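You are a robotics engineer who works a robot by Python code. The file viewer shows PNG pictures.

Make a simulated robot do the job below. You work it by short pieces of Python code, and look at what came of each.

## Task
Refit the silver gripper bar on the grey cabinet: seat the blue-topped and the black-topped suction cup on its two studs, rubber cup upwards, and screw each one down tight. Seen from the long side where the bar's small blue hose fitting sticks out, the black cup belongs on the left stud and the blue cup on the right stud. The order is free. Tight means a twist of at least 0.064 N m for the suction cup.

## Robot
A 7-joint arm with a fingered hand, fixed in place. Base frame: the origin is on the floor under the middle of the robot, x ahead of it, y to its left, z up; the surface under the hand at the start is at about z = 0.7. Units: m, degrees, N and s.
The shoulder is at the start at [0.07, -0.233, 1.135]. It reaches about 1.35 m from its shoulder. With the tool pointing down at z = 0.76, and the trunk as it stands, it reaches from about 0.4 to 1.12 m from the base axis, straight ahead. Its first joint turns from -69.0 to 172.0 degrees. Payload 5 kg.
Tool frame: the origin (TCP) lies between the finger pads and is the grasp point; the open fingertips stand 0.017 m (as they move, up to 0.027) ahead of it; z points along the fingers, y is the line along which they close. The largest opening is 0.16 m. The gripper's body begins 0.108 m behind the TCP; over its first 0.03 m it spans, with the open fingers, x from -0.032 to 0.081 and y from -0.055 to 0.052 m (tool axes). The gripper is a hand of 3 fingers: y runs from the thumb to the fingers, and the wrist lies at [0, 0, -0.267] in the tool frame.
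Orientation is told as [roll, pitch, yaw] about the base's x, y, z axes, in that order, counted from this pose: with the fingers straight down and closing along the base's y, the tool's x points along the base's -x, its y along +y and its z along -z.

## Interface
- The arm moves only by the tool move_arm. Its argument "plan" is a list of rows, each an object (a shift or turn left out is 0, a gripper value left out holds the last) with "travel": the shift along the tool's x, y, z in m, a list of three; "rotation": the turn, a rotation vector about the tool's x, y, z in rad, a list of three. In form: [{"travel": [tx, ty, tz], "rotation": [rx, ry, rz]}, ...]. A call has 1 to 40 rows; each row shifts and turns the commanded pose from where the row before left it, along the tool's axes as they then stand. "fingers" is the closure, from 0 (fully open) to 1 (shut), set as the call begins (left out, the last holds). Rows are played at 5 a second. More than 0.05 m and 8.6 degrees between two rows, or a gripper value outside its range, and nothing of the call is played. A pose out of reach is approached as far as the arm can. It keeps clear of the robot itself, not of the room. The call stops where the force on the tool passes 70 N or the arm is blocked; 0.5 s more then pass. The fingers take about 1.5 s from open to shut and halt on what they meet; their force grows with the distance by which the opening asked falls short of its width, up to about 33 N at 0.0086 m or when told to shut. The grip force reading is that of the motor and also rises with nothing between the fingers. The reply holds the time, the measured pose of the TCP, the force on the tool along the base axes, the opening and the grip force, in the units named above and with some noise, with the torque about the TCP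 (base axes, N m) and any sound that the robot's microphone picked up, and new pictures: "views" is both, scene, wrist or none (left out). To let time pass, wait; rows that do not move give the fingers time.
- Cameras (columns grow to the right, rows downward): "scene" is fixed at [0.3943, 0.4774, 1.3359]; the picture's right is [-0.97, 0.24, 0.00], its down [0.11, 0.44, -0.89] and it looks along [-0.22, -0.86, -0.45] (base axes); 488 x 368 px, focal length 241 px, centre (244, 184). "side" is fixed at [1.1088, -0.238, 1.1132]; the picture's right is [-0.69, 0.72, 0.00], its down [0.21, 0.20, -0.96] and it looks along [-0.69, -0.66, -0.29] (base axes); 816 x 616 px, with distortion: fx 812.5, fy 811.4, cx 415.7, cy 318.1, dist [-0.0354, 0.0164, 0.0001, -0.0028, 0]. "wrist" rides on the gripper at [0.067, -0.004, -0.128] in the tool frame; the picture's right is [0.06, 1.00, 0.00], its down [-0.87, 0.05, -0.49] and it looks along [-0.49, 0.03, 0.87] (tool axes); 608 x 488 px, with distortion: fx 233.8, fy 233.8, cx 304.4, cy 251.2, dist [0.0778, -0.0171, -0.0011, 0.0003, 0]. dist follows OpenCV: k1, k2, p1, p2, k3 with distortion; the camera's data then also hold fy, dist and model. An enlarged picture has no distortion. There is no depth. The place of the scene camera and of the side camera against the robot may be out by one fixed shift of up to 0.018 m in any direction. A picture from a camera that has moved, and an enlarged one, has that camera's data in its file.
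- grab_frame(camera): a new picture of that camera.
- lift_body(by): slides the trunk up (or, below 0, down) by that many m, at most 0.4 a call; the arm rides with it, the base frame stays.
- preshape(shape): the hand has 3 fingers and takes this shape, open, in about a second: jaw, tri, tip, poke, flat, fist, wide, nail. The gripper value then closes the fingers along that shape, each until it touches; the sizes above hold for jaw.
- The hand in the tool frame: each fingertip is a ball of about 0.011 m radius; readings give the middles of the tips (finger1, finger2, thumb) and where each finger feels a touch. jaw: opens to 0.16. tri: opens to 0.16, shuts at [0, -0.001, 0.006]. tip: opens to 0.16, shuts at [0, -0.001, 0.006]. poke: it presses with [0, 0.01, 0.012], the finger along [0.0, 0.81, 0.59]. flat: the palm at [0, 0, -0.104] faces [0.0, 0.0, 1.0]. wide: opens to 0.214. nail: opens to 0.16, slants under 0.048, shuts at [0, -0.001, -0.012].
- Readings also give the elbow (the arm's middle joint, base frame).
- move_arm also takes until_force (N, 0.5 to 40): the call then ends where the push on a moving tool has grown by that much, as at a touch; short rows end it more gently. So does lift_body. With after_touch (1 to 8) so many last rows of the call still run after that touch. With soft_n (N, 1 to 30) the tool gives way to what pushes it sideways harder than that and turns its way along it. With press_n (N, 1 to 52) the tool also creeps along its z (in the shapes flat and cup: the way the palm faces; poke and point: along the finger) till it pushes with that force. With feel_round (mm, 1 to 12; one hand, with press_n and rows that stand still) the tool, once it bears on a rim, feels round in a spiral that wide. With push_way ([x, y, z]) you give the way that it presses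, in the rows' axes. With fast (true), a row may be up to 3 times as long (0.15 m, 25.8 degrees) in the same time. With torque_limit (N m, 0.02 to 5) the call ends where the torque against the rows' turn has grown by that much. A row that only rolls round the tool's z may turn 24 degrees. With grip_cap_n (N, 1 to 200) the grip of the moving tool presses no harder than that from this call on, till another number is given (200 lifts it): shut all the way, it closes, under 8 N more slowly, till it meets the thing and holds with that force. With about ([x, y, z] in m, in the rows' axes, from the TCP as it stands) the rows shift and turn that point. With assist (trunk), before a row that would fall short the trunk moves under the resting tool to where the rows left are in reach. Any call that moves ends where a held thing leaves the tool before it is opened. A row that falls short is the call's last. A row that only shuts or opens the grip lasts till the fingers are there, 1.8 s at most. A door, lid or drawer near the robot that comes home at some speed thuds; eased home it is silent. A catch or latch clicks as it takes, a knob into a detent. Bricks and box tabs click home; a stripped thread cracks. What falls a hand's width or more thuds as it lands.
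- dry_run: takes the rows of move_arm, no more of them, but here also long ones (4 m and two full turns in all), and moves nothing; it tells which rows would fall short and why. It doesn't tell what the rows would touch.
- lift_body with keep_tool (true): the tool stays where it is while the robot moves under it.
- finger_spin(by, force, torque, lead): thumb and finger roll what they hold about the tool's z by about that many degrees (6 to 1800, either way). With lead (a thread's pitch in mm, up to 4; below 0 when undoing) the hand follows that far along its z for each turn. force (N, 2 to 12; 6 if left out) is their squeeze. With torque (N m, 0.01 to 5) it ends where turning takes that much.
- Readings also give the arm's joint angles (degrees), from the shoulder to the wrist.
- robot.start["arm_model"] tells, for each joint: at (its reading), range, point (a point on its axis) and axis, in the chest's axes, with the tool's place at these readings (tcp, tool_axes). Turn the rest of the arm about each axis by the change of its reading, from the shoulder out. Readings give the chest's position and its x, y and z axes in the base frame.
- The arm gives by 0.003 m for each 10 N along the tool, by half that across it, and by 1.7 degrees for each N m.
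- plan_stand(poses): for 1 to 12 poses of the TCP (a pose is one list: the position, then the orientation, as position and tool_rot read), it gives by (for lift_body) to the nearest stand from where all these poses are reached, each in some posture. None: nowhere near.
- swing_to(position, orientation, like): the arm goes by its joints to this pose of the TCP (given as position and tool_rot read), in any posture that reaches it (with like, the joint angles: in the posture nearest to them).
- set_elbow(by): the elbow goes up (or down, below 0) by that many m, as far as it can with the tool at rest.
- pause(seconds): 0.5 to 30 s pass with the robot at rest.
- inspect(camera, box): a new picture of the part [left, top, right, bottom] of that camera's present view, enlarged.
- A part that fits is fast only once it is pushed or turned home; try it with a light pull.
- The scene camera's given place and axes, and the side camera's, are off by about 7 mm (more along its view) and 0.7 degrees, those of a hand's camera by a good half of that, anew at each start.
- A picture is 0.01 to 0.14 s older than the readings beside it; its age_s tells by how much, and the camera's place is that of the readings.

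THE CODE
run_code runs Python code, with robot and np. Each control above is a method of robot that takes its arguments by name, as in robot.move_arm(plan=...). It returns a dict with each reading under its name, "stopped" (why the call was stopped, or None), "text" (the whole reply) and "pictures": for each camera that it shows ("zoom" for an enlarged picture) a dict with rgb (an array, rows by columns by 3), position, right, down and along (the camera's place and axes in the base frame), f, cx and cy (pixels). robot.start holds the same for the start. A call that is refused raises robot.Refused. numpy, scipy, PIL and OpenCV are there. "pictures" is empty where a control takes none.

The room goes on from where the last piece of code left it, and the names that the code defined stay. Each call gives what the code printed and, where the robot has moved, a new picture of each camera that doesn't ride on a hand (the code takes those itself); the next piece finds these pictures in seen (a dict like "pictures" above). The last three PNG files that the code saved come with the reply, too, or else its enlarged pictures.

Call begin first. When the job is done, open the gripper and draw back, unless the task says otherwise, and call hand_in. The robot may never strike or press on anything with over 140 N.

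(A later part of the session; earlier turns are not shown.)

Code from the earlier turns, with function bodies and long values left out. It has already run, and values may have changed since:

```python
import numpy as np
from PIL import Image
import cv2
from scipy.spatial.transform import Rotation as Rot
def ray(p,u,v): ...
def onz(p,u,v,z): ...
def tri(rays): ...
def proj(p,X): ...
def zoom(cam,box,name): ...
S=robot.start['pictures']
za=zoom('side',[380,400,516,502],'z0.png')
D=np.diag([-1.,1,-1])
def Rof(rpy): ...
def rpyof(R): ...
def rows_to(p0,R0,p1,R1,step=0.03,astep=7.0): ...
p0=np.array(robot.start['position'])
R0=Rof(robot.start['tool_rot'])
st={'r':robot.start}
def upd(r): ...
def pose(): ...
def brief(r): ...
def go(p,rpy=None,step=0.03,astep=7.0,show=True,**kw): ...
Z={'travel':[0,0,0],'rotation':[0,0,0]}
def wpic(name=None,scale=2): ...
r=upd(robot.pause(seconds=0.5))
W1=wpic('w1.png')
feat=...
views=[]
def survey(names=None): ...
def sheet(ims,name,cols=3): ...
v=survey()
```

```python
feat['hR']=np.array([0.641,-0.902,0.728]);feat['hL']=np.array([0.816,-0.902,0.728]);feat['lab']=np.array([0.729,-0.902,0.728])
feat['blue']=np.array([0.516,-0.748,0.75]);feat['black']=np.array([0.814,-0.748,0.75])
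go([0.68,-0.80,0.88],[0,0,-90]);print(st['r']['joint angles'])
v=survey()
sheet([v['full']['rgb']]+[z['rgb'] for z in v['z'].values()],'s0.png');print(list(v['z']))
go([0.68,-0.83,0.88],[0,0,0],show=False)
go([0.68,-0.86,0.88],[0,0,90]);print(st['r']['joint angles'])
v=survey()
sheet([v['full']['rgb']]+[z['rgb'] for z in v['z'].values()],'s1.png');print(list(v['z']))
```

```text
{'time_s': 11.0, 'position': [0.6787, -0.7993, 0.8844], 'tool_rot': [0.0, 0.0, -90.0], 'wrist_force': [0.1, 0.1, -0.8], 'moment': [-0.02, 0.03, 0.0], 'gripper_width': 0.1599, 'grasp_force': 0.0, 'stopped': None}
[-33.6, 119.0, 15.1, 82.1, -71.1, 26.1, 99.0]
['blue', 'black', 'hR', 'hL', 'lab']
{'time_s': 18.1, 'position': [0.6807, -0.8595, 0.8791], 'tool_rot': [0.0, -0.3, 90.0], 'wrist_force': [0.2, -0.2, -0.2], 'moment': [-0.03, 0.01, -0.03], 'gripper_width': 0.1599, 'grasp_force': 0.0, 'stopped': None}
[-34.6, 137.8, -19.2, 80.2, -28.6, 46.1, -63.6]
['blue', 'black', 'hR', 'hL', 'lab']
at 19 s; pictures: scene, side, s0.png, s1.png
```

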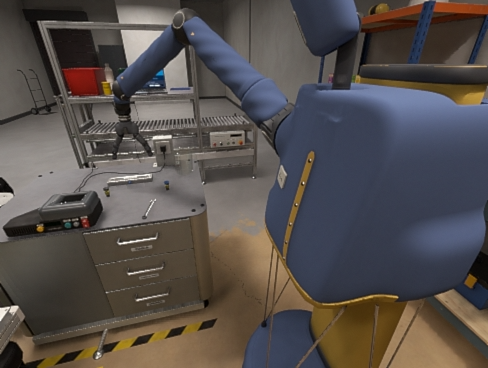

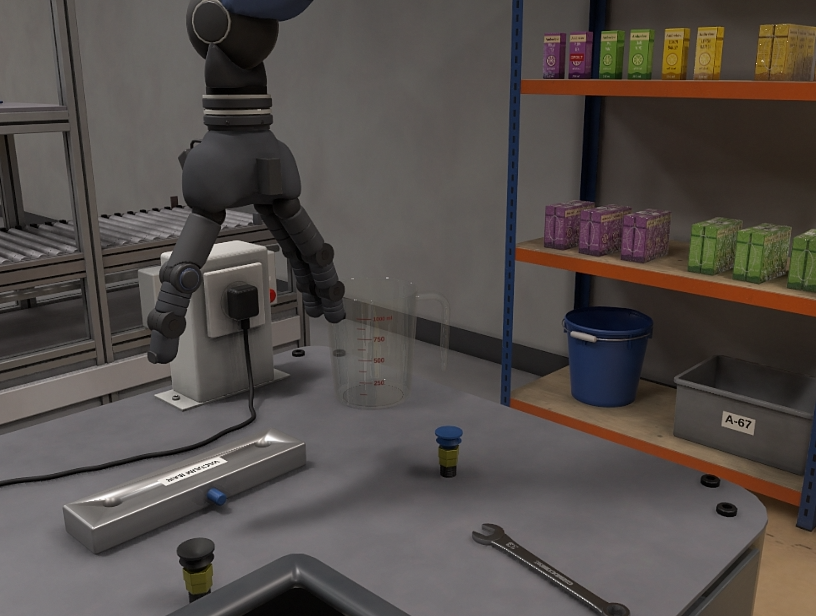

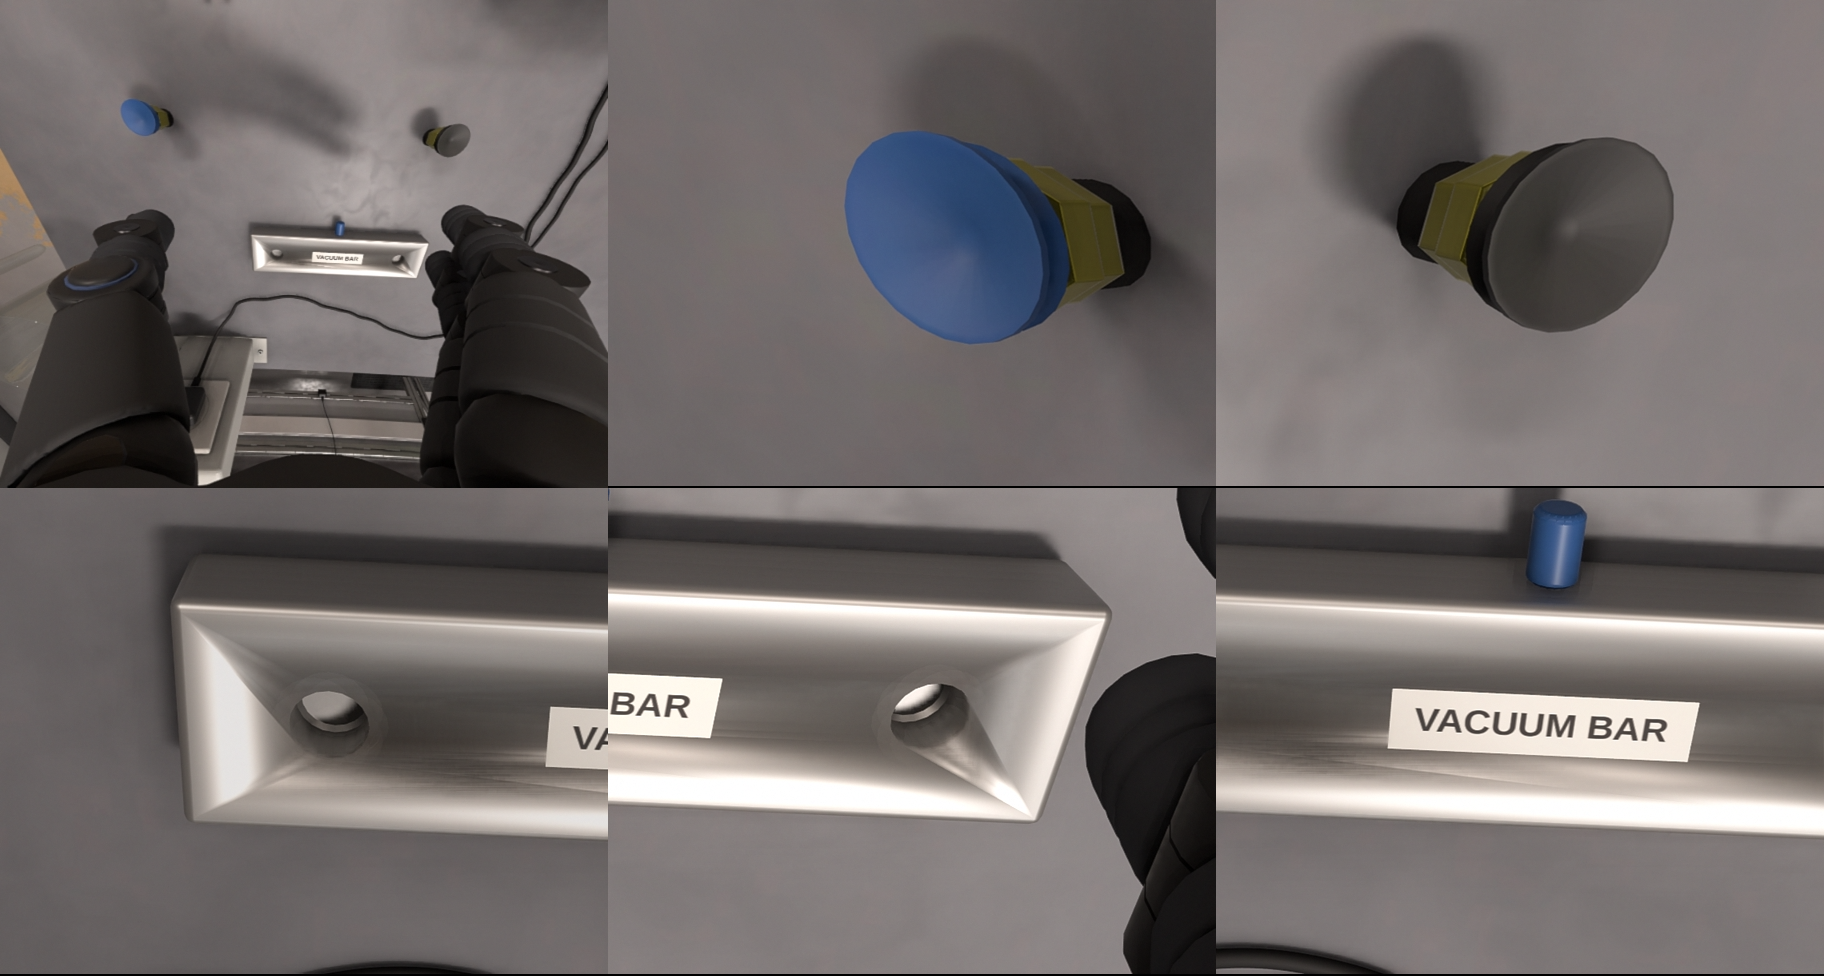

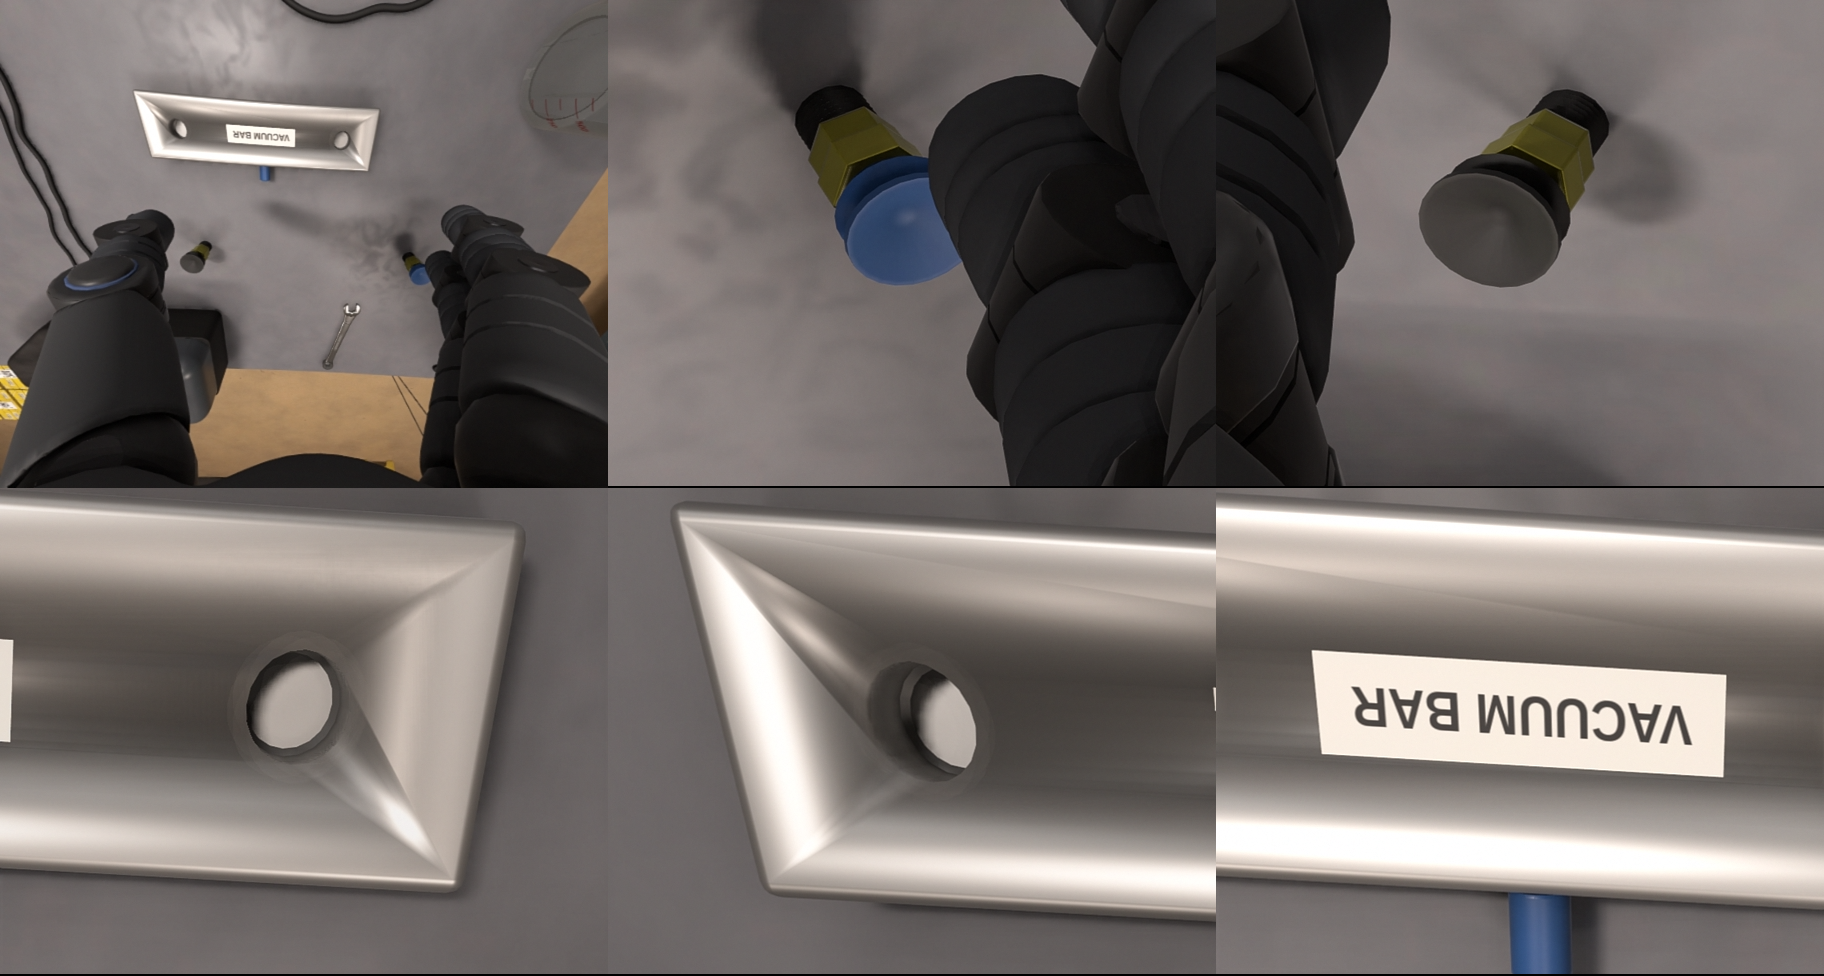

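```python
from scipy.optimize import least_squares
obs=[(0,'blue','blue',346.5,229.5),(0,'black','black',326.5,248.5),(0,'hR','hR',373.5,251.5),(0,'hL','hL',358,243),
(0,'lab','mm',308,128),(0,'lab','mp',374,131),(0,'lab','pp',411,350),(0,'lab','pm',350,348),
(1,'black','black',338,247),(1,'hR','hR',416,254),(1,'hL','hL',377,247),
(1,'lab','mm',343.5,61),(1,'lab','mp',440.5,66),(1,'lab','pp',432,419.5),(1,'lab','pm',347.5,415.5),
(2,'blue','blue',336,238),(2,'black','black',365,234.5),(2,'hR','hR',329.5,236),(2,'hL','hL',321.5,228),
(2,'lab','mp',176.5,200.5),(2,'lab','pp',483,214.5),(2,'lab','pm',472.5,273.5),(2,'lab','mm',172,260),
(3,'black','black',272.5,229),(3,'hR','hR',294.5,218),(3,'hL','hL',314,233),
(3,'lab','pm',96,162),(3,'lab','mm',510,187),(3,'lab','mp',507.5,289),(3,'lab','pp',106,266)]
def corr(p,c):
    # c: camera-frame translation (3) and rotation vector (3)
    C=np.stack([p['right'],p['down'],p['along']],1)
    U,_,Vt=np.linalg.svd(C);C=U@Vt
    q=dict(p);q['position']=p['position']+C@c[:3]
    C2=C@Rot.from_rotvec(c[3:6]).as_matrix()
    q['right'],q['down'],q['along']=C2[:,0],C2[:,1],C2[:,2]
    return q
def solve(obs):
    names=sorted({o[2] for o in obs})
    x0=np.concatenate([np.zeros(6)]+[feat.get(n,feat['lab']) for n in names])
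    def res(x):
        out=[]
        for vi,zk,n,u,v in obs:
            p=corr(views[vi]['z'][zk],x[:6]);i=names.index(n)
            out+=list((proj(p,x[6+3*i:9+3*i])-[u,v])/1.5)
        out+=list(x[:3]/0.004)+list(x[3:6]/np.radians(0.4))
        return np.array(out)
    s=least_squares(res,x0,x_scale=0.001)
    cov=np.linalg.inv(s.jac.T@s.jac);sd=np.sqrt(np.diag(cov))
    print('cam',s.x[:3].round(4),np.degrees(s.x[3:6]).round(2),sd[:3].round(4))
    P={n:s.x[6+3*i:9+3*i] for i,n in enumerate(names)}
    for i,n in enumerate(names): print(n,P[n].round(4),sd[6+3*i:9+3*i].round(4))
    print((s.fun[:-6]*1.5).round(1).reshape(-1,2).tolist())
    return s.x[:6],P
cal,P=solve(obs)
for v in views: print(v['pos'],v['rpy'],v['full']['position'])
```

```text
cam [-0.0013  0.0026 -0.0001] [ 0.02 -0.02 -0.1 ] [0.0005 0.002  0.0035]
black [ 0.8216 -0.7484  0.7493] [0.0004 0.0004 0.0041]
blue [ 0.519  -0.749   0.7497] [0.0003 0.0002 0.0041]
hL [ 0.8166 -0.9013  0.728 ] [0.0006 0.0002 0.0042]
hR [ 0.6451 -0.9029  0.7274] [0.0002 0.0002 0.0042]
mm [ 0.6956 -0.9105  0.7291] [0.0002 0.0002 0.0042]
mp [ 0.6954 -0.8943  0.7292] [0.0002 0.0002 0.0042]
pm [ 0.7662 -0.9097  0.7291] [0.0004 0.0002 0.0042]
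pp [ 0.7659 -0.8935  0.7292] [0.0004 0.0002 0.0042]
[[0.6, -0.0], [1.5, 0.8], [0.8, -2.0], [-0.4, -1.9], [-0.4, -0.8], [-0.5, -0.8], [-0.4, -0.3], [0.4, -0.6], [0.2, -2.3], [-0.5, 1.4], [1.5, -2.5], [2.6, -1.6], [2.1, -1.6], [2.2, -2.5], [2.2, -2.2], [0.1, 0.5], [0.2, 1.3], [-0.8, 1.3], [1.4, 3.1], [-0.5, 2.2], [0.7, 2.3], [-0.6, 2.8], [-0.7, 2.6], [-1.1, 1.0], [-0.1, 0.7], [-1.3, 1.0], [-2.2, -0.0], [-2.5, -0.6], [-2.5, -0.4], [-1.5, -0.1]]
[ 0.5607 -0.761   0.9004] [0.1 0.1 0. ] [ 0.4937 -0.7645  1.0273]
[ 0.6797 -0.8791  0.8295] [-0.2 -0.2  0. ] [ 0.6124 -0.8825  0.9573]
[ 0.6788 -0.7994  0.8843] [ -0.1   0.  -90. ] [ 0.6748 -0.7327  1.0093]
[ 0.6807 -0.8595  0.8794] [-0.1 -0.3 89.9] [ 0.6837 -0.9265  1.0062]
at 19 s; pictures: none, as the robot has not moved
```

```python
for v in views:
    R=Rof(v['rpy']);print((R.T@(v['full']['position']-v['pos'])).round(4),(R.T@v['full']['along']).round(4),[ (z['position']-v['full']['position']).round(4).tolist() for z in v['z'].values()][:2])
# cup dims from side zoom
o=za['position'];X=P['blue'];dist=(X-o)@za['along'];s=dist/za['f']
print('scale mm/px',s*1000,'cup dia',(495-329)*s,'hex upper corners',(473-349)*s,'lower',(466-353)*s,'thread',(459-360)*s)
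_,w=ray(za,410,300);print('elev',np.degrees(np.arcsin(-w[2])))
def zat(p,u,v,xy):
    o,w=ray(p,u,v);t=((np.array(xy)-o[:2])@w[:2])/(w[:2]@w[:2]);return (o+t*w)
for nm,vv in dict(top=190,bellow=243,hextop=283,hexmid=337,hexbot=381,bottom=444).items():
    print(nm,zat(za,410,vv,X[:2]).round(4))
for vi,k,wpx in [(1,'hR',116),(3,'hR',96)]:
    p=views[vi]['z'][k];print('hole dia',wpx*((P[k]-p['position'])@p['along'])/p['f'])
```

```text
[ 0.0672 -0.0033 -0.1268] [-0.4903  0.0318  0.871 ] [[0.0, 0.0, 0.0], [0.0, 0.0, 0.0]]
[ 0.0669 -0.0038 -0.128 ] [-0.4917  0.0306  0.8702] [[0.0, 0.0, 0.0], [0.0, 0.0, 0.0]]
[ 0.0667 -0.0042 -0.125 ] [-0.49    0.0338  0.8711] [[0.0, 0.0, 0.0], [0.0, 0.0, 0.0]]
[ 0.0663 -0.0033 -0.1271] [-0.4909  0.03    0.8707] [[0.0, 0.0, 0.0], [0.0, 0.0, 0.0]]
scale mm/px 0.1756667055355055 cup dia 0.029160673118893914 hex upper corners 0.021782671486402682 lower 0.019850337725512122 thread 0.017391003848015046
elev 25.8972726310624
top [ 0.5232 -0.7537  0.7555]
bellow [ 0.5231 -0.7537  0.7453]
hextop [ 0.5231 -0.7536  0.7376]
hexmid [ 0.523  -0.7535  0.7271]
hexbot [ 0.5229 -0.7534  0.7186]
bottom [ 0.5228 -0.7533  0.7062]
hole dia 0.017317420724870226
hole dia 0.016944554601784276
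at 19 s; pictures: none, as the robot has not moved
```

```python
go([0.60,-0.78,0.88],[0,0,28],show=False)
go([0.519,-0.749,0.82],[0,0,28],fingers=0.7)
r=upd(robot.move_arm(plan=[Z]*5));print(r['text'])
def szoom(X,name=None,hw=68,cam='side'):
    u,v=proj(S[cam],X)
    W,H=(816,616) if cam=='side' else (488,368)
    hh=hw*H/W
    u=min(max(u,hw),W-hw-1);v=min(max(v,hh),H-hh-1)
    p=robot.inspect(camera=cam,box=[int(u-hw),int(v-hh),int(u+hw),int(v+hh)])['pictures']['zoom']
    if name: Image.fromarray(p['rgb']).save(name)
    return p
szoom([0.519,-0.749,0.79],'z0.png',hw=150)
W=wpic('w1.png')
```

```text
{'time_s': 22.2, 'position': [0.5205, -0.7498, 0.8212], 'tool_rot': [-0.2, -0.2, 27.8], 'wrist_force': [0.2, 0.4, -0.1], 'moment': [0.01, 0.0, 0.0], 'gripper_width': 0.091, 'grasp_force': 0.1, 'stopped': None}
time_s: 23.6
position: [0.521, -0.7496, 0.8213]
tool_rot: [-0.1, -0.1, 27.9]
wrist_force: [0.1, 1.0, -0.4]
mean force: [-0.3, -0.1, -0.17]
moment: [0.01, 0.0, -0.01]
gripper_width: 0.0478
grasp_force: 0.0
shape: tip
fingertips: [[0.0152, 0.0342, 0.0061], [-0.0151, 0.0344, 0.0067], [0.0003, -0.0347, 0.0032]]
joint angles: [-10.3, 124.9, -22.5, 108.7, -47.0, 22.0, -4.2]
elbow: [0.1576, -0.7014, 1.4354]
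joints allow a turn about the tool's z of: [180.0, -180.0]
trunk travel left (down, up): [-0.525, 0.415]
chest position: [0.0026, -0.0075, 1.1357]
chest axes: [[1.0, 0.0, -0.0024], [0.0, 1.0, 0.0062], [0.0024, -0.0062, 1.0]]
at 24 s; pictures: scene, side, z0.png, w1.png
```

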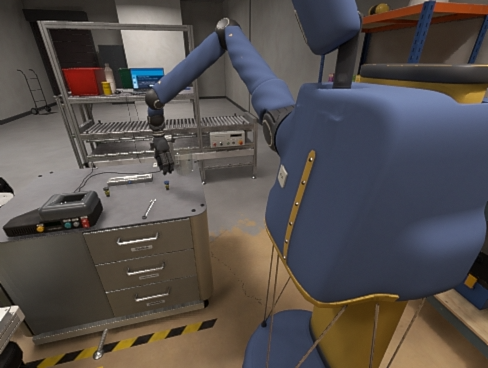

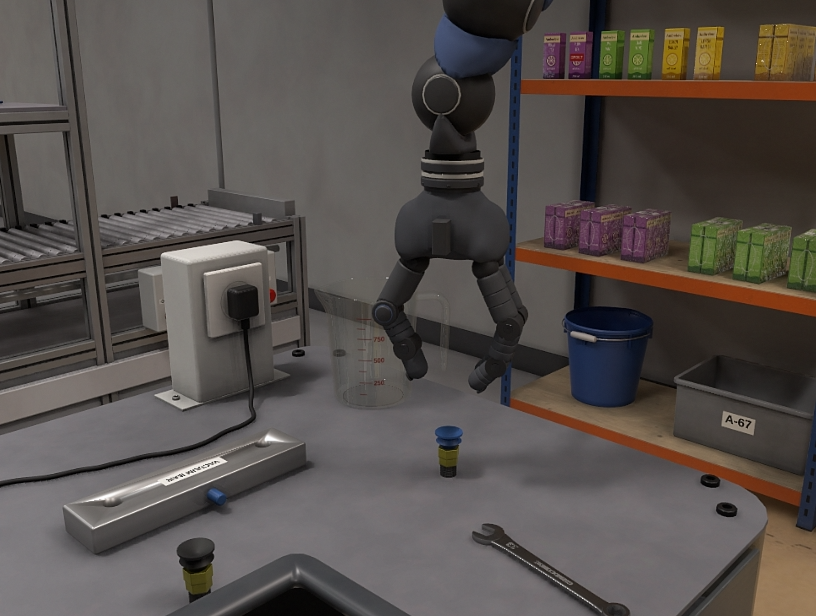

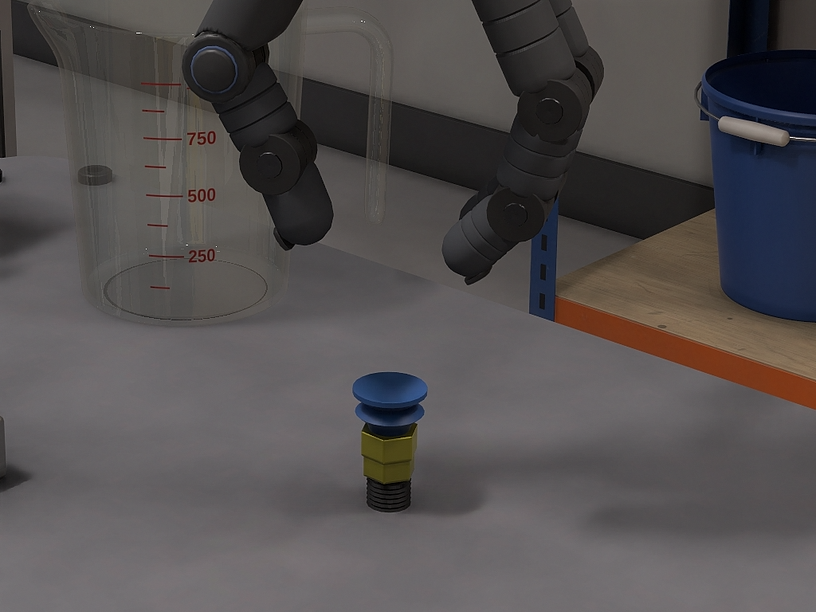

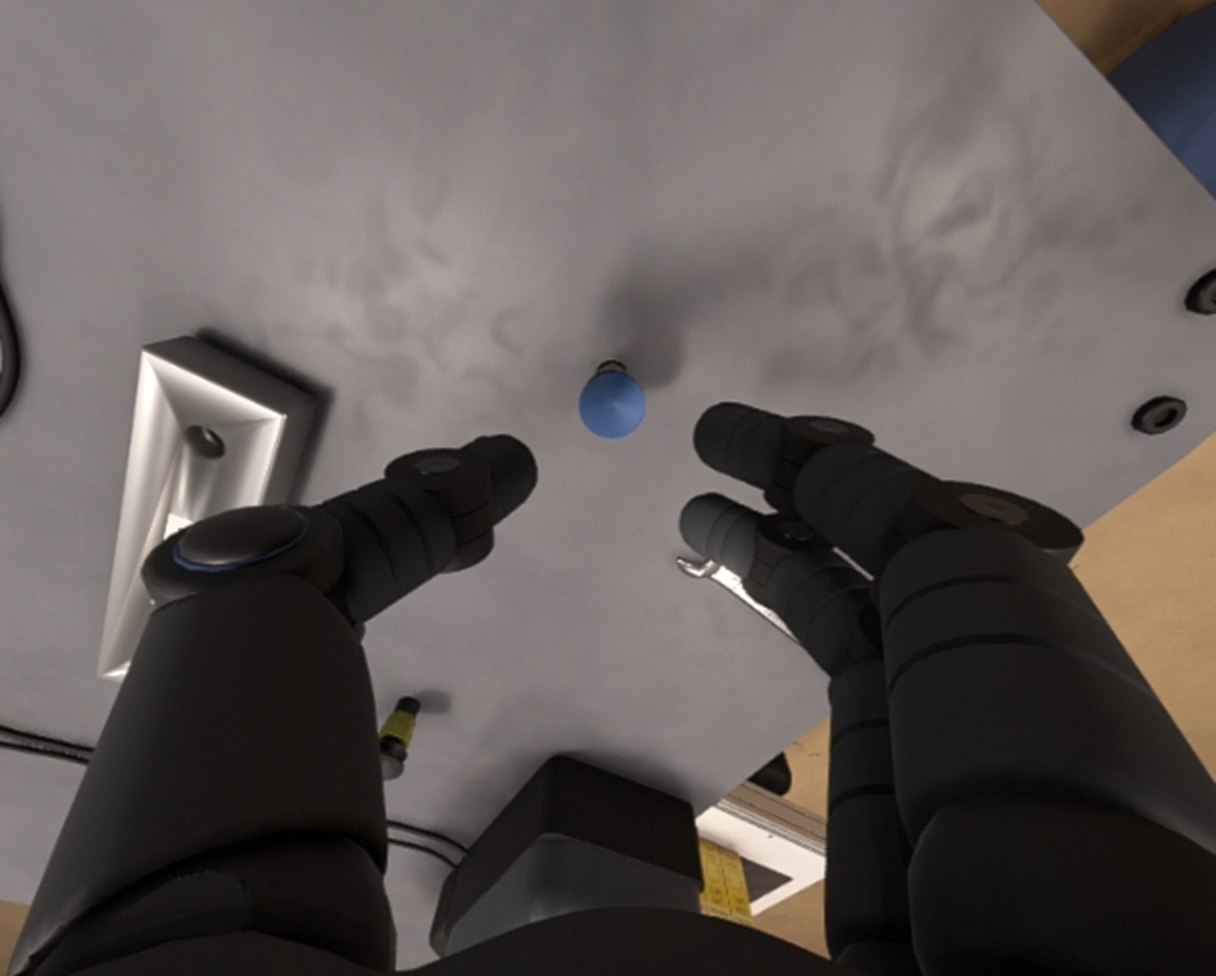

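```python
ims=[]
for f in (0.82,0.89,0.96):
    r=upd(robot.move_arm(plan=[Z]*4,fingers=f));print(f,r['gripper_width'],r['fingertips'],r['grasp_force'],r['position'])
    ims.append(szoom([0.519,-0.749,0.81],hw=68)['rgb'])
    ims.append(robot.inspect(camera='wrist',box=[204,160,404,320])['pictures']['zoom']['rgb'])
sheet(ims[0::2]+ims[1::2],'s0.png')
```

```text
0.82 0.0283 [[0.0146, 0.0252, 0.0074], [-0.0147, 0.0251, 0.0064], [0.001, -0.0258, 0.0057]] 0.1 [0.521, -0.7496, 0.8213]
0.89 0.017 [[0.0139, 0.0197, 0.0066], [-0.0151, 0.0202, 0.0067], [0.0001, -0.0206, 0.0047]] 0.0 [0.521, -0.7496, 0.8213]
0.96 0.0067 [[0.0154, 0.0131, 0.0061], [-0.0149, 0.0125, 0.0054], [-0.0001, -0.015, 0.0049]] 0.1 [0.521, -0.7496, 0.8213]
at 28 s; pictures: scene, side
```

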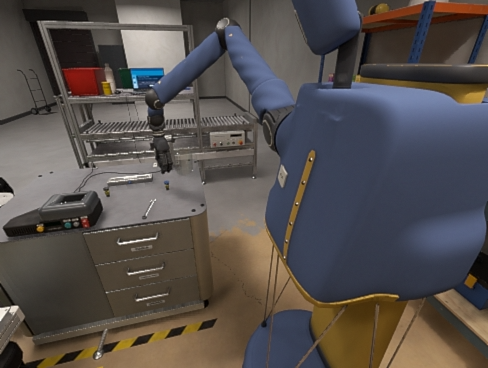

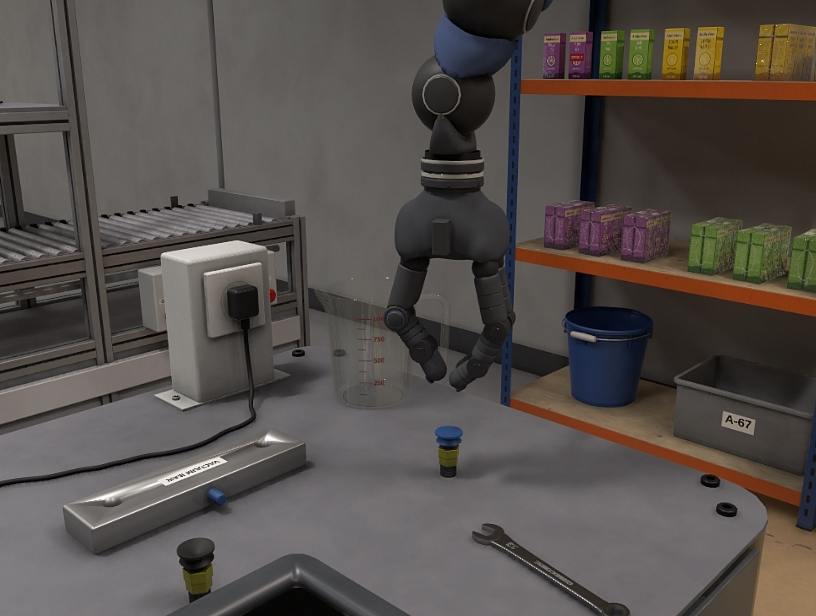

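View /workdir/runs/start0/s0.png

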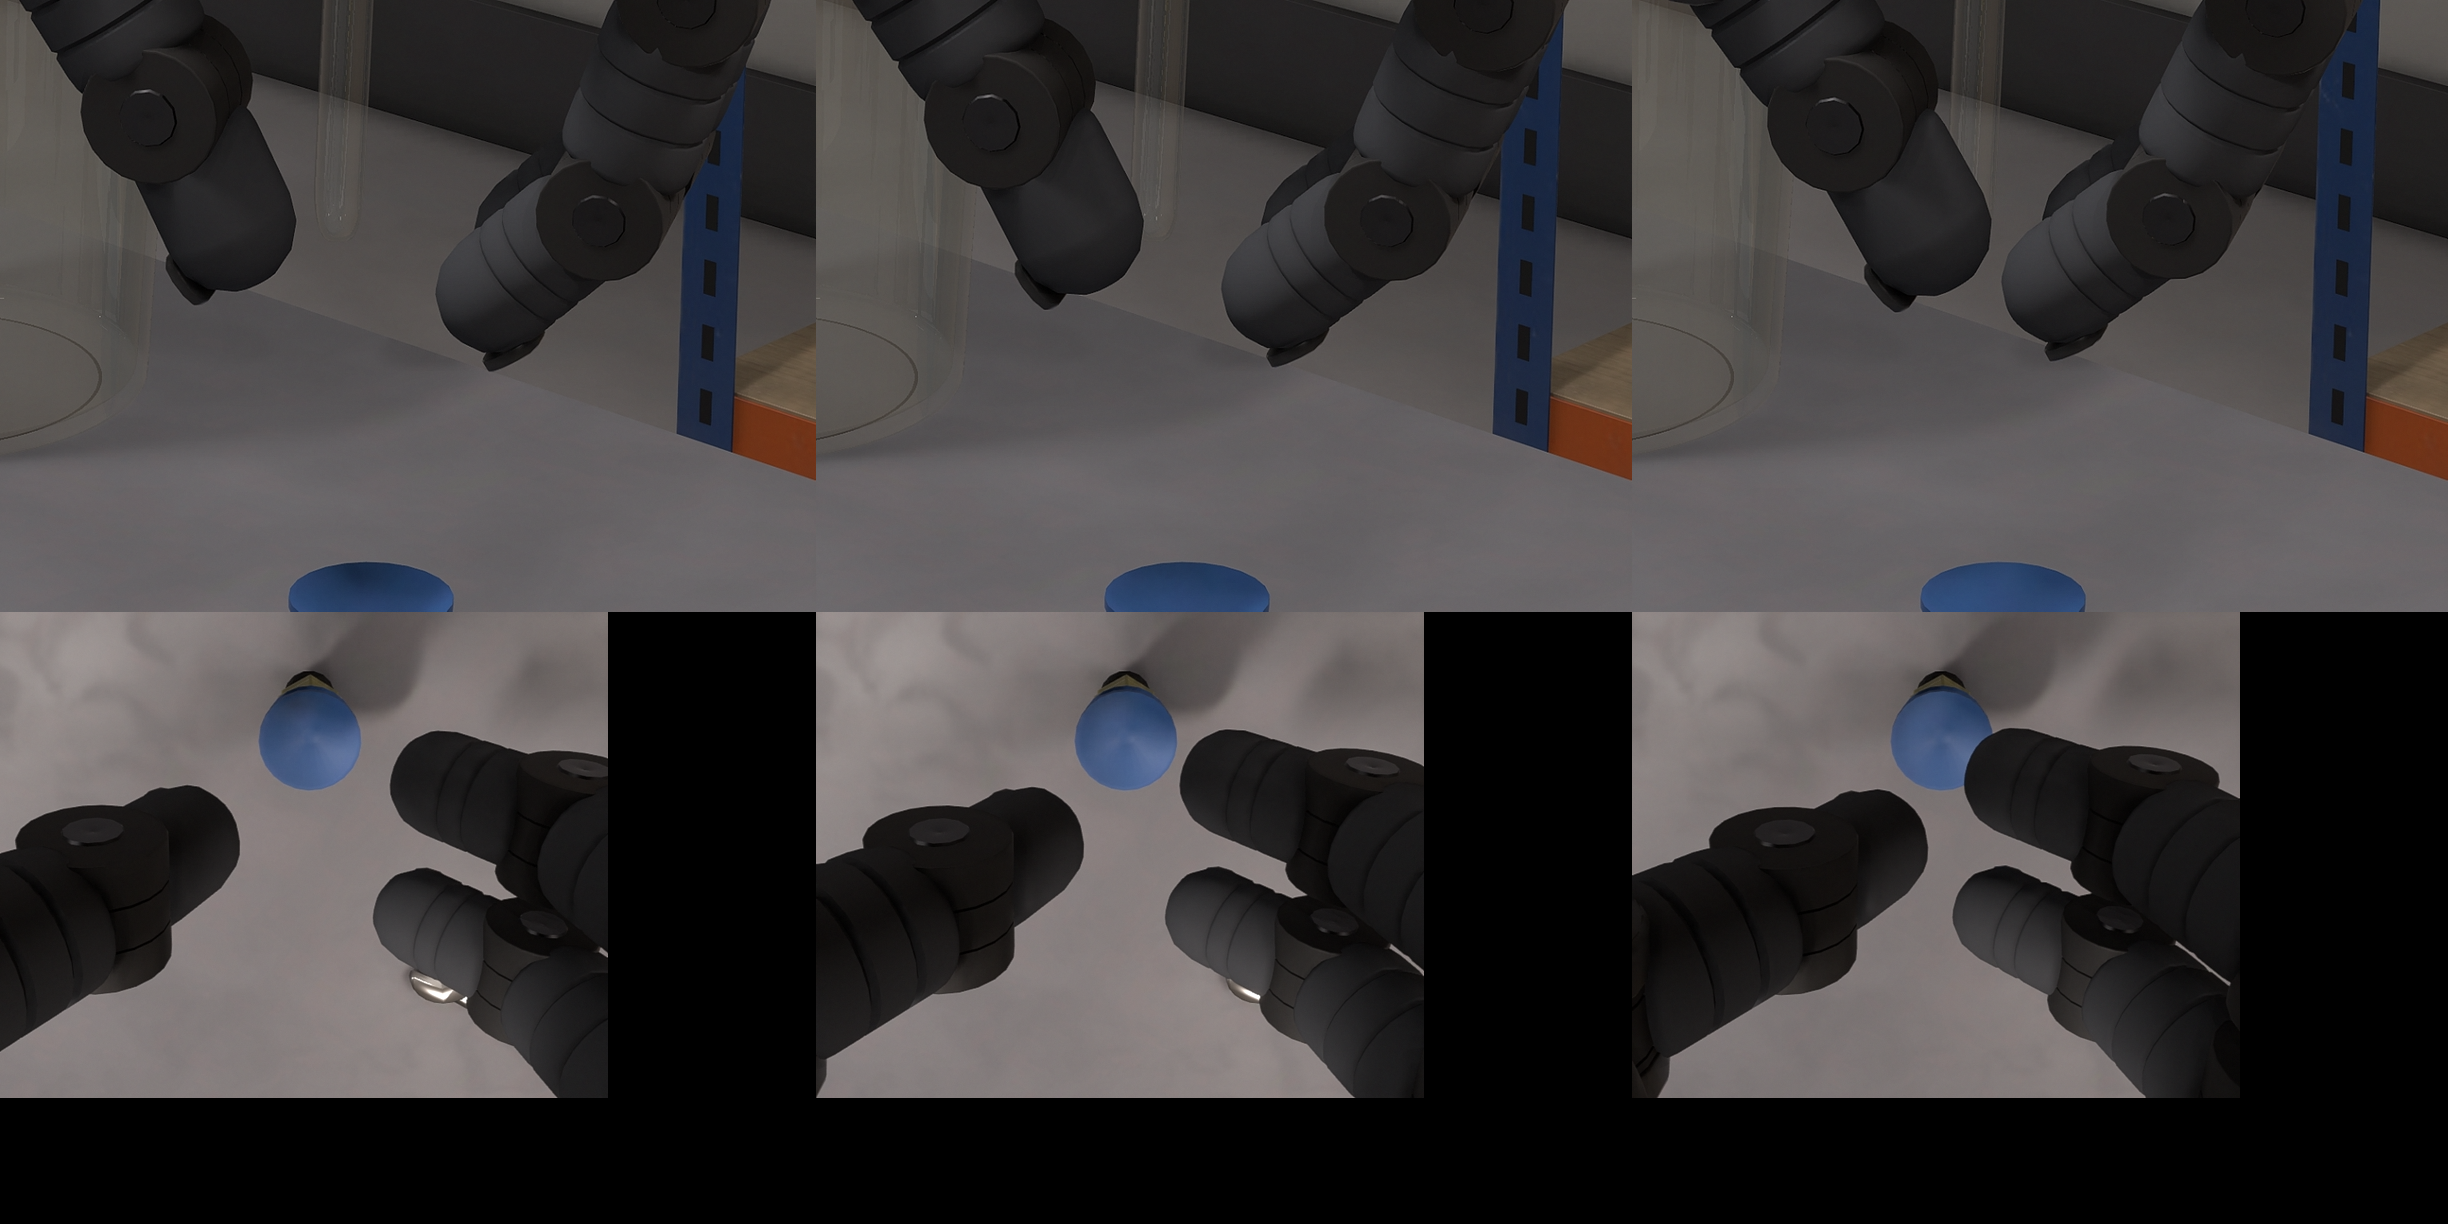

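```python
def settle(n=3):
    return upd(robot.move_arm(plan=[Z]*n))
def goto(p,rpy,step=0.02,tol=0.0004,**kw):
    go(p,rpy,step=step,show=False,**kw);r=upd(robot.pause(seconds=0.5))
    for i in range(2):
        if np.linalg.norm(np.array(r['position'])-p)>tol or np.abs(np.array(r['tool_rot'])-rpy).max()>0.25:
            go(p,rpy,show=False);r=upd(robot.pause(seconds=0.5))
    brief(r);return r
def wzoom(X,name=None,hw=50):
    f=corr(wpic(),cal);u,v=proj(f,X);hh=hw*0.8
    p=robot.inspect(camera='wrist',box=[int(u-hw),int(v-hh),int(u+hw),int(v+hh)])['pictures']['zoom']
    if name: Image.fromarray(p['rgb']).save(name)
    return corr(p,cal)
def circ(c,r,n=72):
    a=np.linspace(0,2*np.pi,n,endpoint=False)
    return np.array(c)+r*np.stack([np.cos(a),np.sin(a),0*a],1)
def overlay(p,ptsets,col=(255,0,0)):
    im=np.ascontiguousarray(p['rgb']).copy()
    for pts in ptsets:
        for X in pts:
            u,v=proj(p,X);cv2.circle(im,(int(round(u)),int(round(v))),1,col,-1)
    return im
upd(robot.move_arm(plan=[Z]*4,fingers=0.7))
Rg=Rof([0,0,28])
gb=P['blue']-Rg@np.array([0,0.002,0]);
r=goto(np.array([gb[0],gb[1],0.775]),[0,0,28])
p=wzoom(P['blue'],hw=60)
q=szoom([0.521,-0.751,0.75],hw=90)
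sheet([overlay(p,[circ(P['blue'],0.0145,36)]),q['rgb']],'s0.png',2)
print(r['fingertips'])
```

```text
{'time_s': 32.6, 'position': [0.5213, -0.7503, 0.7754], 'tool_rot': [0.5, 0.3, 27.9], 'wrist_force': [-0.3, 0.3, 0.5], 'moment': [-0.03, 0.03, 0.01], 'gripper_width': 0.0483, 'grasp_force': 0.1, 'stopped': None}
[[0.0147, 0.0339, 0.0059], [-0.0161, 0.0352, 0.0063], [0.0001, -0.0352, 0.0045]]
at 33 s; pictures: scene, side, s0.png
```

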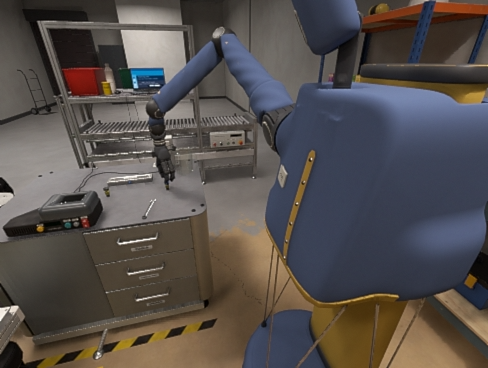

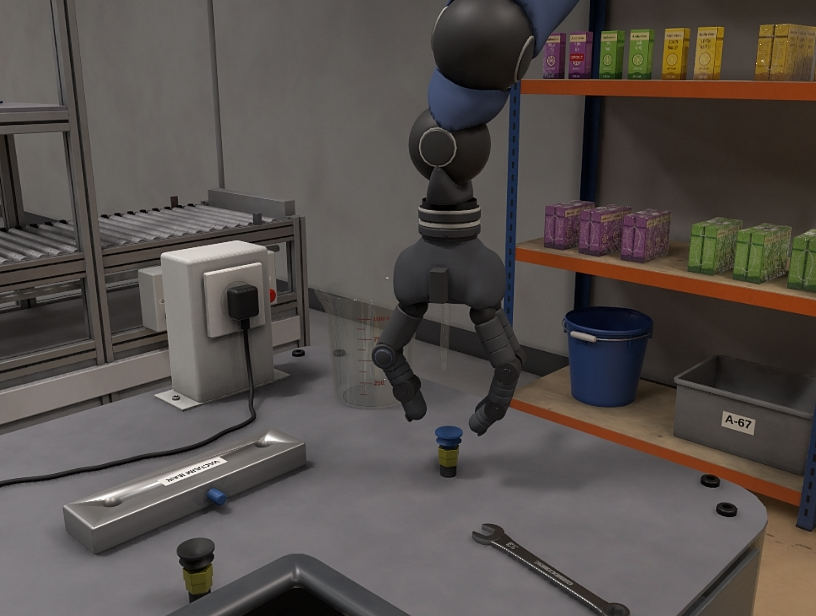

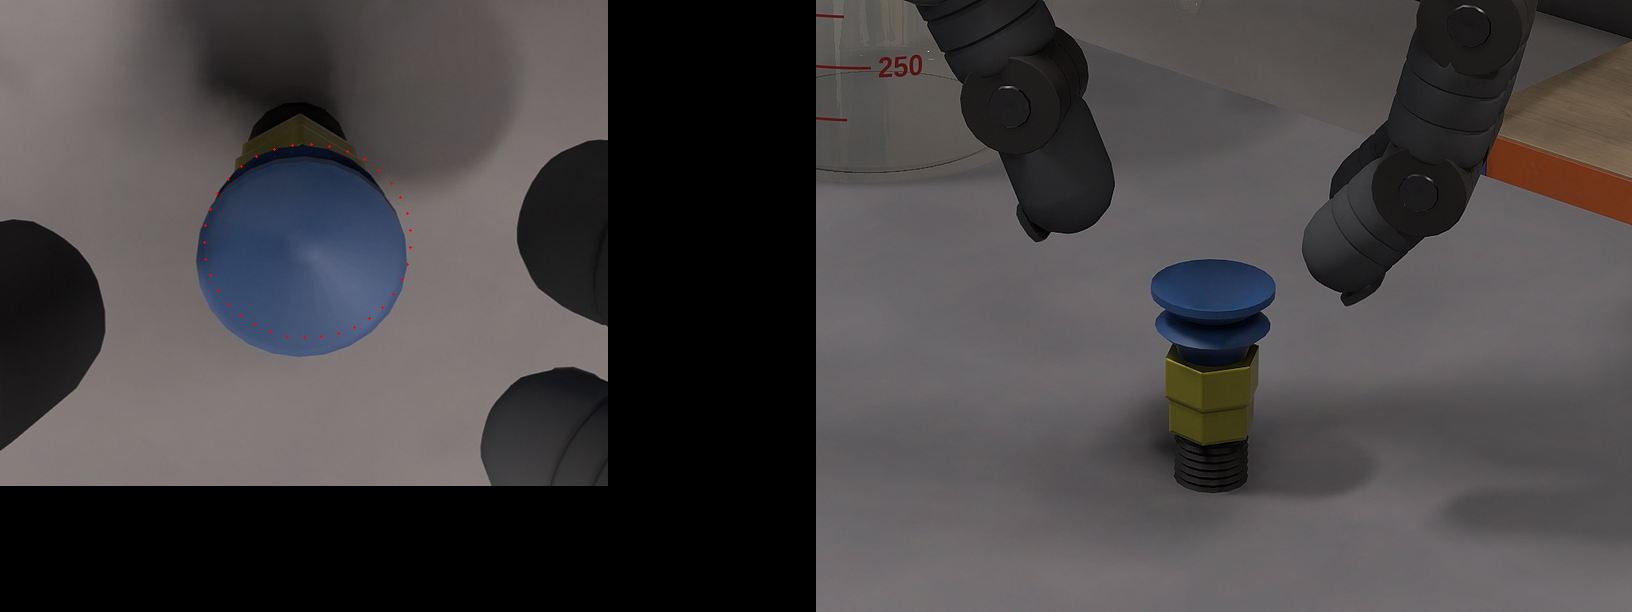

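```python
for i in range(3):
    r=upd(robot.pause(seconds=0.5));f=wpic();R=Rof(r['tool_rot'])
    print(r['position'],r['tool_rot'],f['position'],(R.T@(f['position']-r['position'])).round(4),(R.T@f['along']).round(4),(R.T@f['right']).round(4),r['joint angles'],r['chest position'])
am=robot.start['arm_model']
def fk(r):
    T=np.eye(4)
    for a0,a,pt,ax in zip(am['at'],r['joint angles'],am['point'],am['axis']):
        ax=np.array(ax)/np.linalg.norm(ax);Rr=Rot.from_rotvec(ax*np.radians(a-a0)).as_matrix()
        M=np.eye(4);M[:3,:3]=Rr;M[:3,3]=np.array(pt)-Rr@np.array(pt);T=T@M
    C=np.array(r['chest axes']).T
    return np.array(r['chest position'])+C@(T[:3,:3]@am['tcp']+T[:3,3])
print(fk(r))
print(onz(p,301.5,257,0.7497),onz(p,301.5,257,0.753),p['position'],p['f'],210*((P['blue']-p['position'])@p['along'])/p['f'])
```

```text
[0.5213, -0.7503, 0.7754] [0.5, 0.3, 27.8] [ 0.4645 -0.7843  0.9045] [ 0.0668 -0.0025 -0.1288] [-0.4896  0.0282  0.8715] [0.0627 0.998  0.0028] [-14.4, 122.0, -20.9, 107.7, -46.3, 19.2, -4.4] [0.0034, -0.0058, 1.136]
[0.5213, -0.7503, 0.7754] [0.5, 0.3, 27.8] [ 0.4644 -0.7843  0.9045] [ 0.0669 -0.0024 -0.1288] [-0.4896  0.0282  0.8715] [0.0627 0.998  0.0028] [-14.4, 122.0, -20.9, 107.7, -46.3, 19.2, -4.4] [0.0034, -0.0058, 1.136]
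[0.5213, -0.7503, 0.7754] [0.5, 0.3, 27.8] [ 0.4644 -0.7843  0.9045] [ 0.0669 -0.0024 -0.1288] [-0.4896  0.0282  0.8715] [0.0627 0.998  0.0028] [-14.4, 122.0, -20.9, 107.7, -46.3, 19.2, -4.4] [0.0034, -0.0058, 1.136]
[ 0.51970263 -0.74470206  0.78217097]
[ 0.52099918 -0.7486554   0.7497    ] [ 0.51986031 -0.74940863  0.753     ] [ 0.46711794 -0.78429168  0.9058274 ] 1190.6 0.02943806548563005
at 34 s; pictures: scene, side
```

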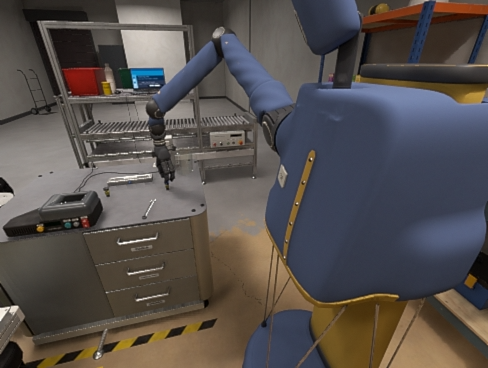

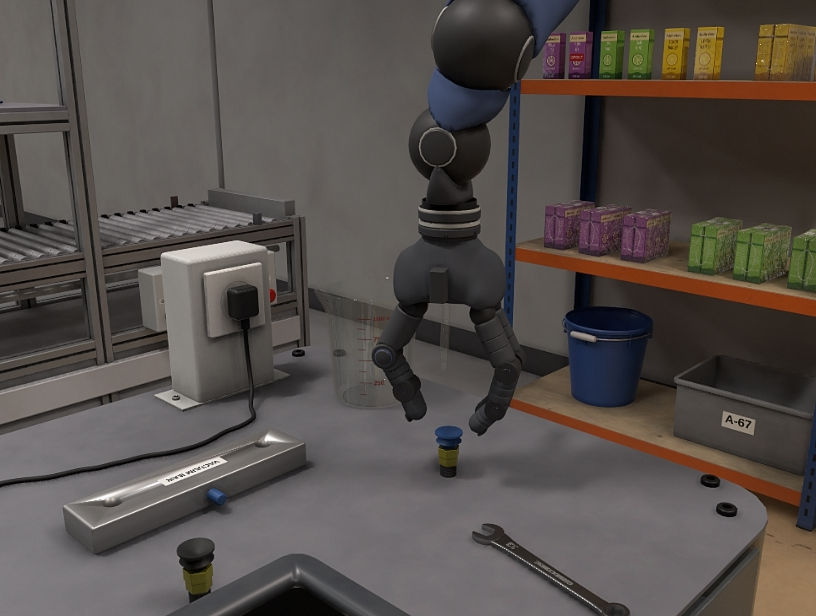

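```python
v=survey(['blue','hR'])
def bluefit(p):
    im=p['rgb'].astype(int);m=((im[...,2]-im[...,0])>25)&(im[...,2]>75)
    m=cv2.morphologyEx(m.astype(np.uint8),cv2.MORPH_OPEN,np.ones((3,3),np.uint8))
    c=max(cv2.findContours(m,cv2.RETR_EXTERNAL,cv2.CHAIN_APPROX_NONE)[0],key=cv2.contourArea)
    return cv2.fitEllipse(c)
e=bluefit(v['z']['blue']);print(e,list(v['z']))
obs2=obs+[(4,'blue','blue',e[0][0],e[0][1])]
print('camera poses');c1,P1=solve(obs2)
import copy
views_bak=views
v1=views[1];R1=Rof(v1['rpy']);f=v1['full']
tt=R1.T@(f['position']-v1['pos']);CC=R1.T@np.stack([f['right'],f['down'],f['along']],1)
views=copy.deepcopy(views_bak)
for v in views:
    R=Rof(v['rpy'])
    for z in v['z'].values():
        z['position']=v['pos']+R@tt;C=R@CC;z['right'],z['down'],z['along']=C[:,0],C[:,1],C[:,2]
print('reading poses');c2,P2=solve(obs2)
views=views_bak
```

```text
((296.6664123535156, 259.73004150390625), (223.857666015625, 250.45387268066406), 79.74662780761719) ['blue', 'hR']
camera poses
cam [-0.0009  0.0018 -0.0004] [-0.25 -0.14  0.04] [0.0003 0.002  0.0035]
black [ 0.8211 -0.7492  0.7511] [0.0003 0.0004 0.0041]
blue [ 0.5202 -0.7487  0.7517] [0.0002 0.0002 0.0041]
hL [ 0.8154 -0.9013  0.7303] [0.0005 0.0002 0.0042]
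hR [ 0.6451 -0.9026  0.729 ] [0.0002 0.0002 0.0041]
mm [ 0.6952 -0.9102  0.7309] [0.0002 0.0002 0.0041]
mp [ 0.6951 -0.8941  0.731 ] [0.0002 0.0002 0.0041]
pm [ 0.7654 -0.9096  0.7312] [0.0004 0.0002 0.0042]
pp [ 0.7652 -0.8935  0.7312] [0.0004 0.0002 0.0041]
[[1.1, 5.6], [1.2, -0.6], [1.2, -0.9], [0.0, -2.7], [0.1, -0.2], [-0.1, -0.4], [0.0, -0.7], [0.9, -0.9], [0.8, -2.6], [-0.6, 1.1], [1.8, -2.6], [2.5, -1.5], [2.2, -1.5], [2.4, -2.3], [2.3, -2.1], [-1.9, -0.2], [1.6, 2.2], [-0.8, 0.7], [0.7, 3.9], [-0.9, 2.0], [0.2, 2.7], [-1.3, 3.1], [-1.1, 2.3], [-0.4, 0.9], [0.4, 0.2], [-2.2, 1.2], [-2.6, -0.1], [-2.2, -1.0], [-2.3, -0.7], [-1.9, -0.1], [-0.0, -3.2]]
reading poses
cam [-0.0009  0.0031  0.0019] [ 0.1  -0.12  0.08] [0.0003 0.002  0.0035]
black [ 0.821  -0.7502  0.7507] [0.0003 0.0004 0.0041]
blue [ 0.5206 -0.7497  0.7547] [0.0002 0.0002 0.0041]
hL [ 0.8145 -0.9014  0.7311] [0.0005 0.0002 0.0042]
hR [ 0.6453 -0.9023  0.7313] [0.0002 0.0002 0.0041]
mm [ 0.6949 -0.9099  0.7328] [0.0002 0.0002 0.0041]
mp [ 0.6947 -0.894   0.7329] [0.0002 0.0002 0.0041]
pm [ 0.7646 -0.9095  0.7324] [0.0004 0.0002 0.0042]
pp [ 0.7644 -0.8936  0.7325] [0.0004 0.0002 0.0041]
[[1.1, 0.7], [1.3, -0.9], [0.6, 0.7], [-0.3, -2.5], [-0.6, 0.6], [-0.9, 0.5], [-0.6, -0.4], [0.4, -0.6], [1.3, 1.1], [-1.9, -0.2], [-0.1, 1.2], [0.7, -1.0], [0.8, -1.0], [0.8, 0.2], [0.3, 0.5], [-0.1, 0.9], [-1.6, 0.2], [1.9, -1.1], [0.1, 0.6], [0.4, -0.0], [0.1, -0.0], [-1.2, 0.2], [0.3, 0.1], [-2.1, -1.1], [1.7, 1.2], [-0.3, 0.6], [-0.6, -0.1], [-0.5, -0.2], [-0.6, -0.2], [-0.0, -0.3], [0.2, -0.4]]
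at 35 s; pictures: scene, side, 095_zoom.png, 096_zoom.png
```

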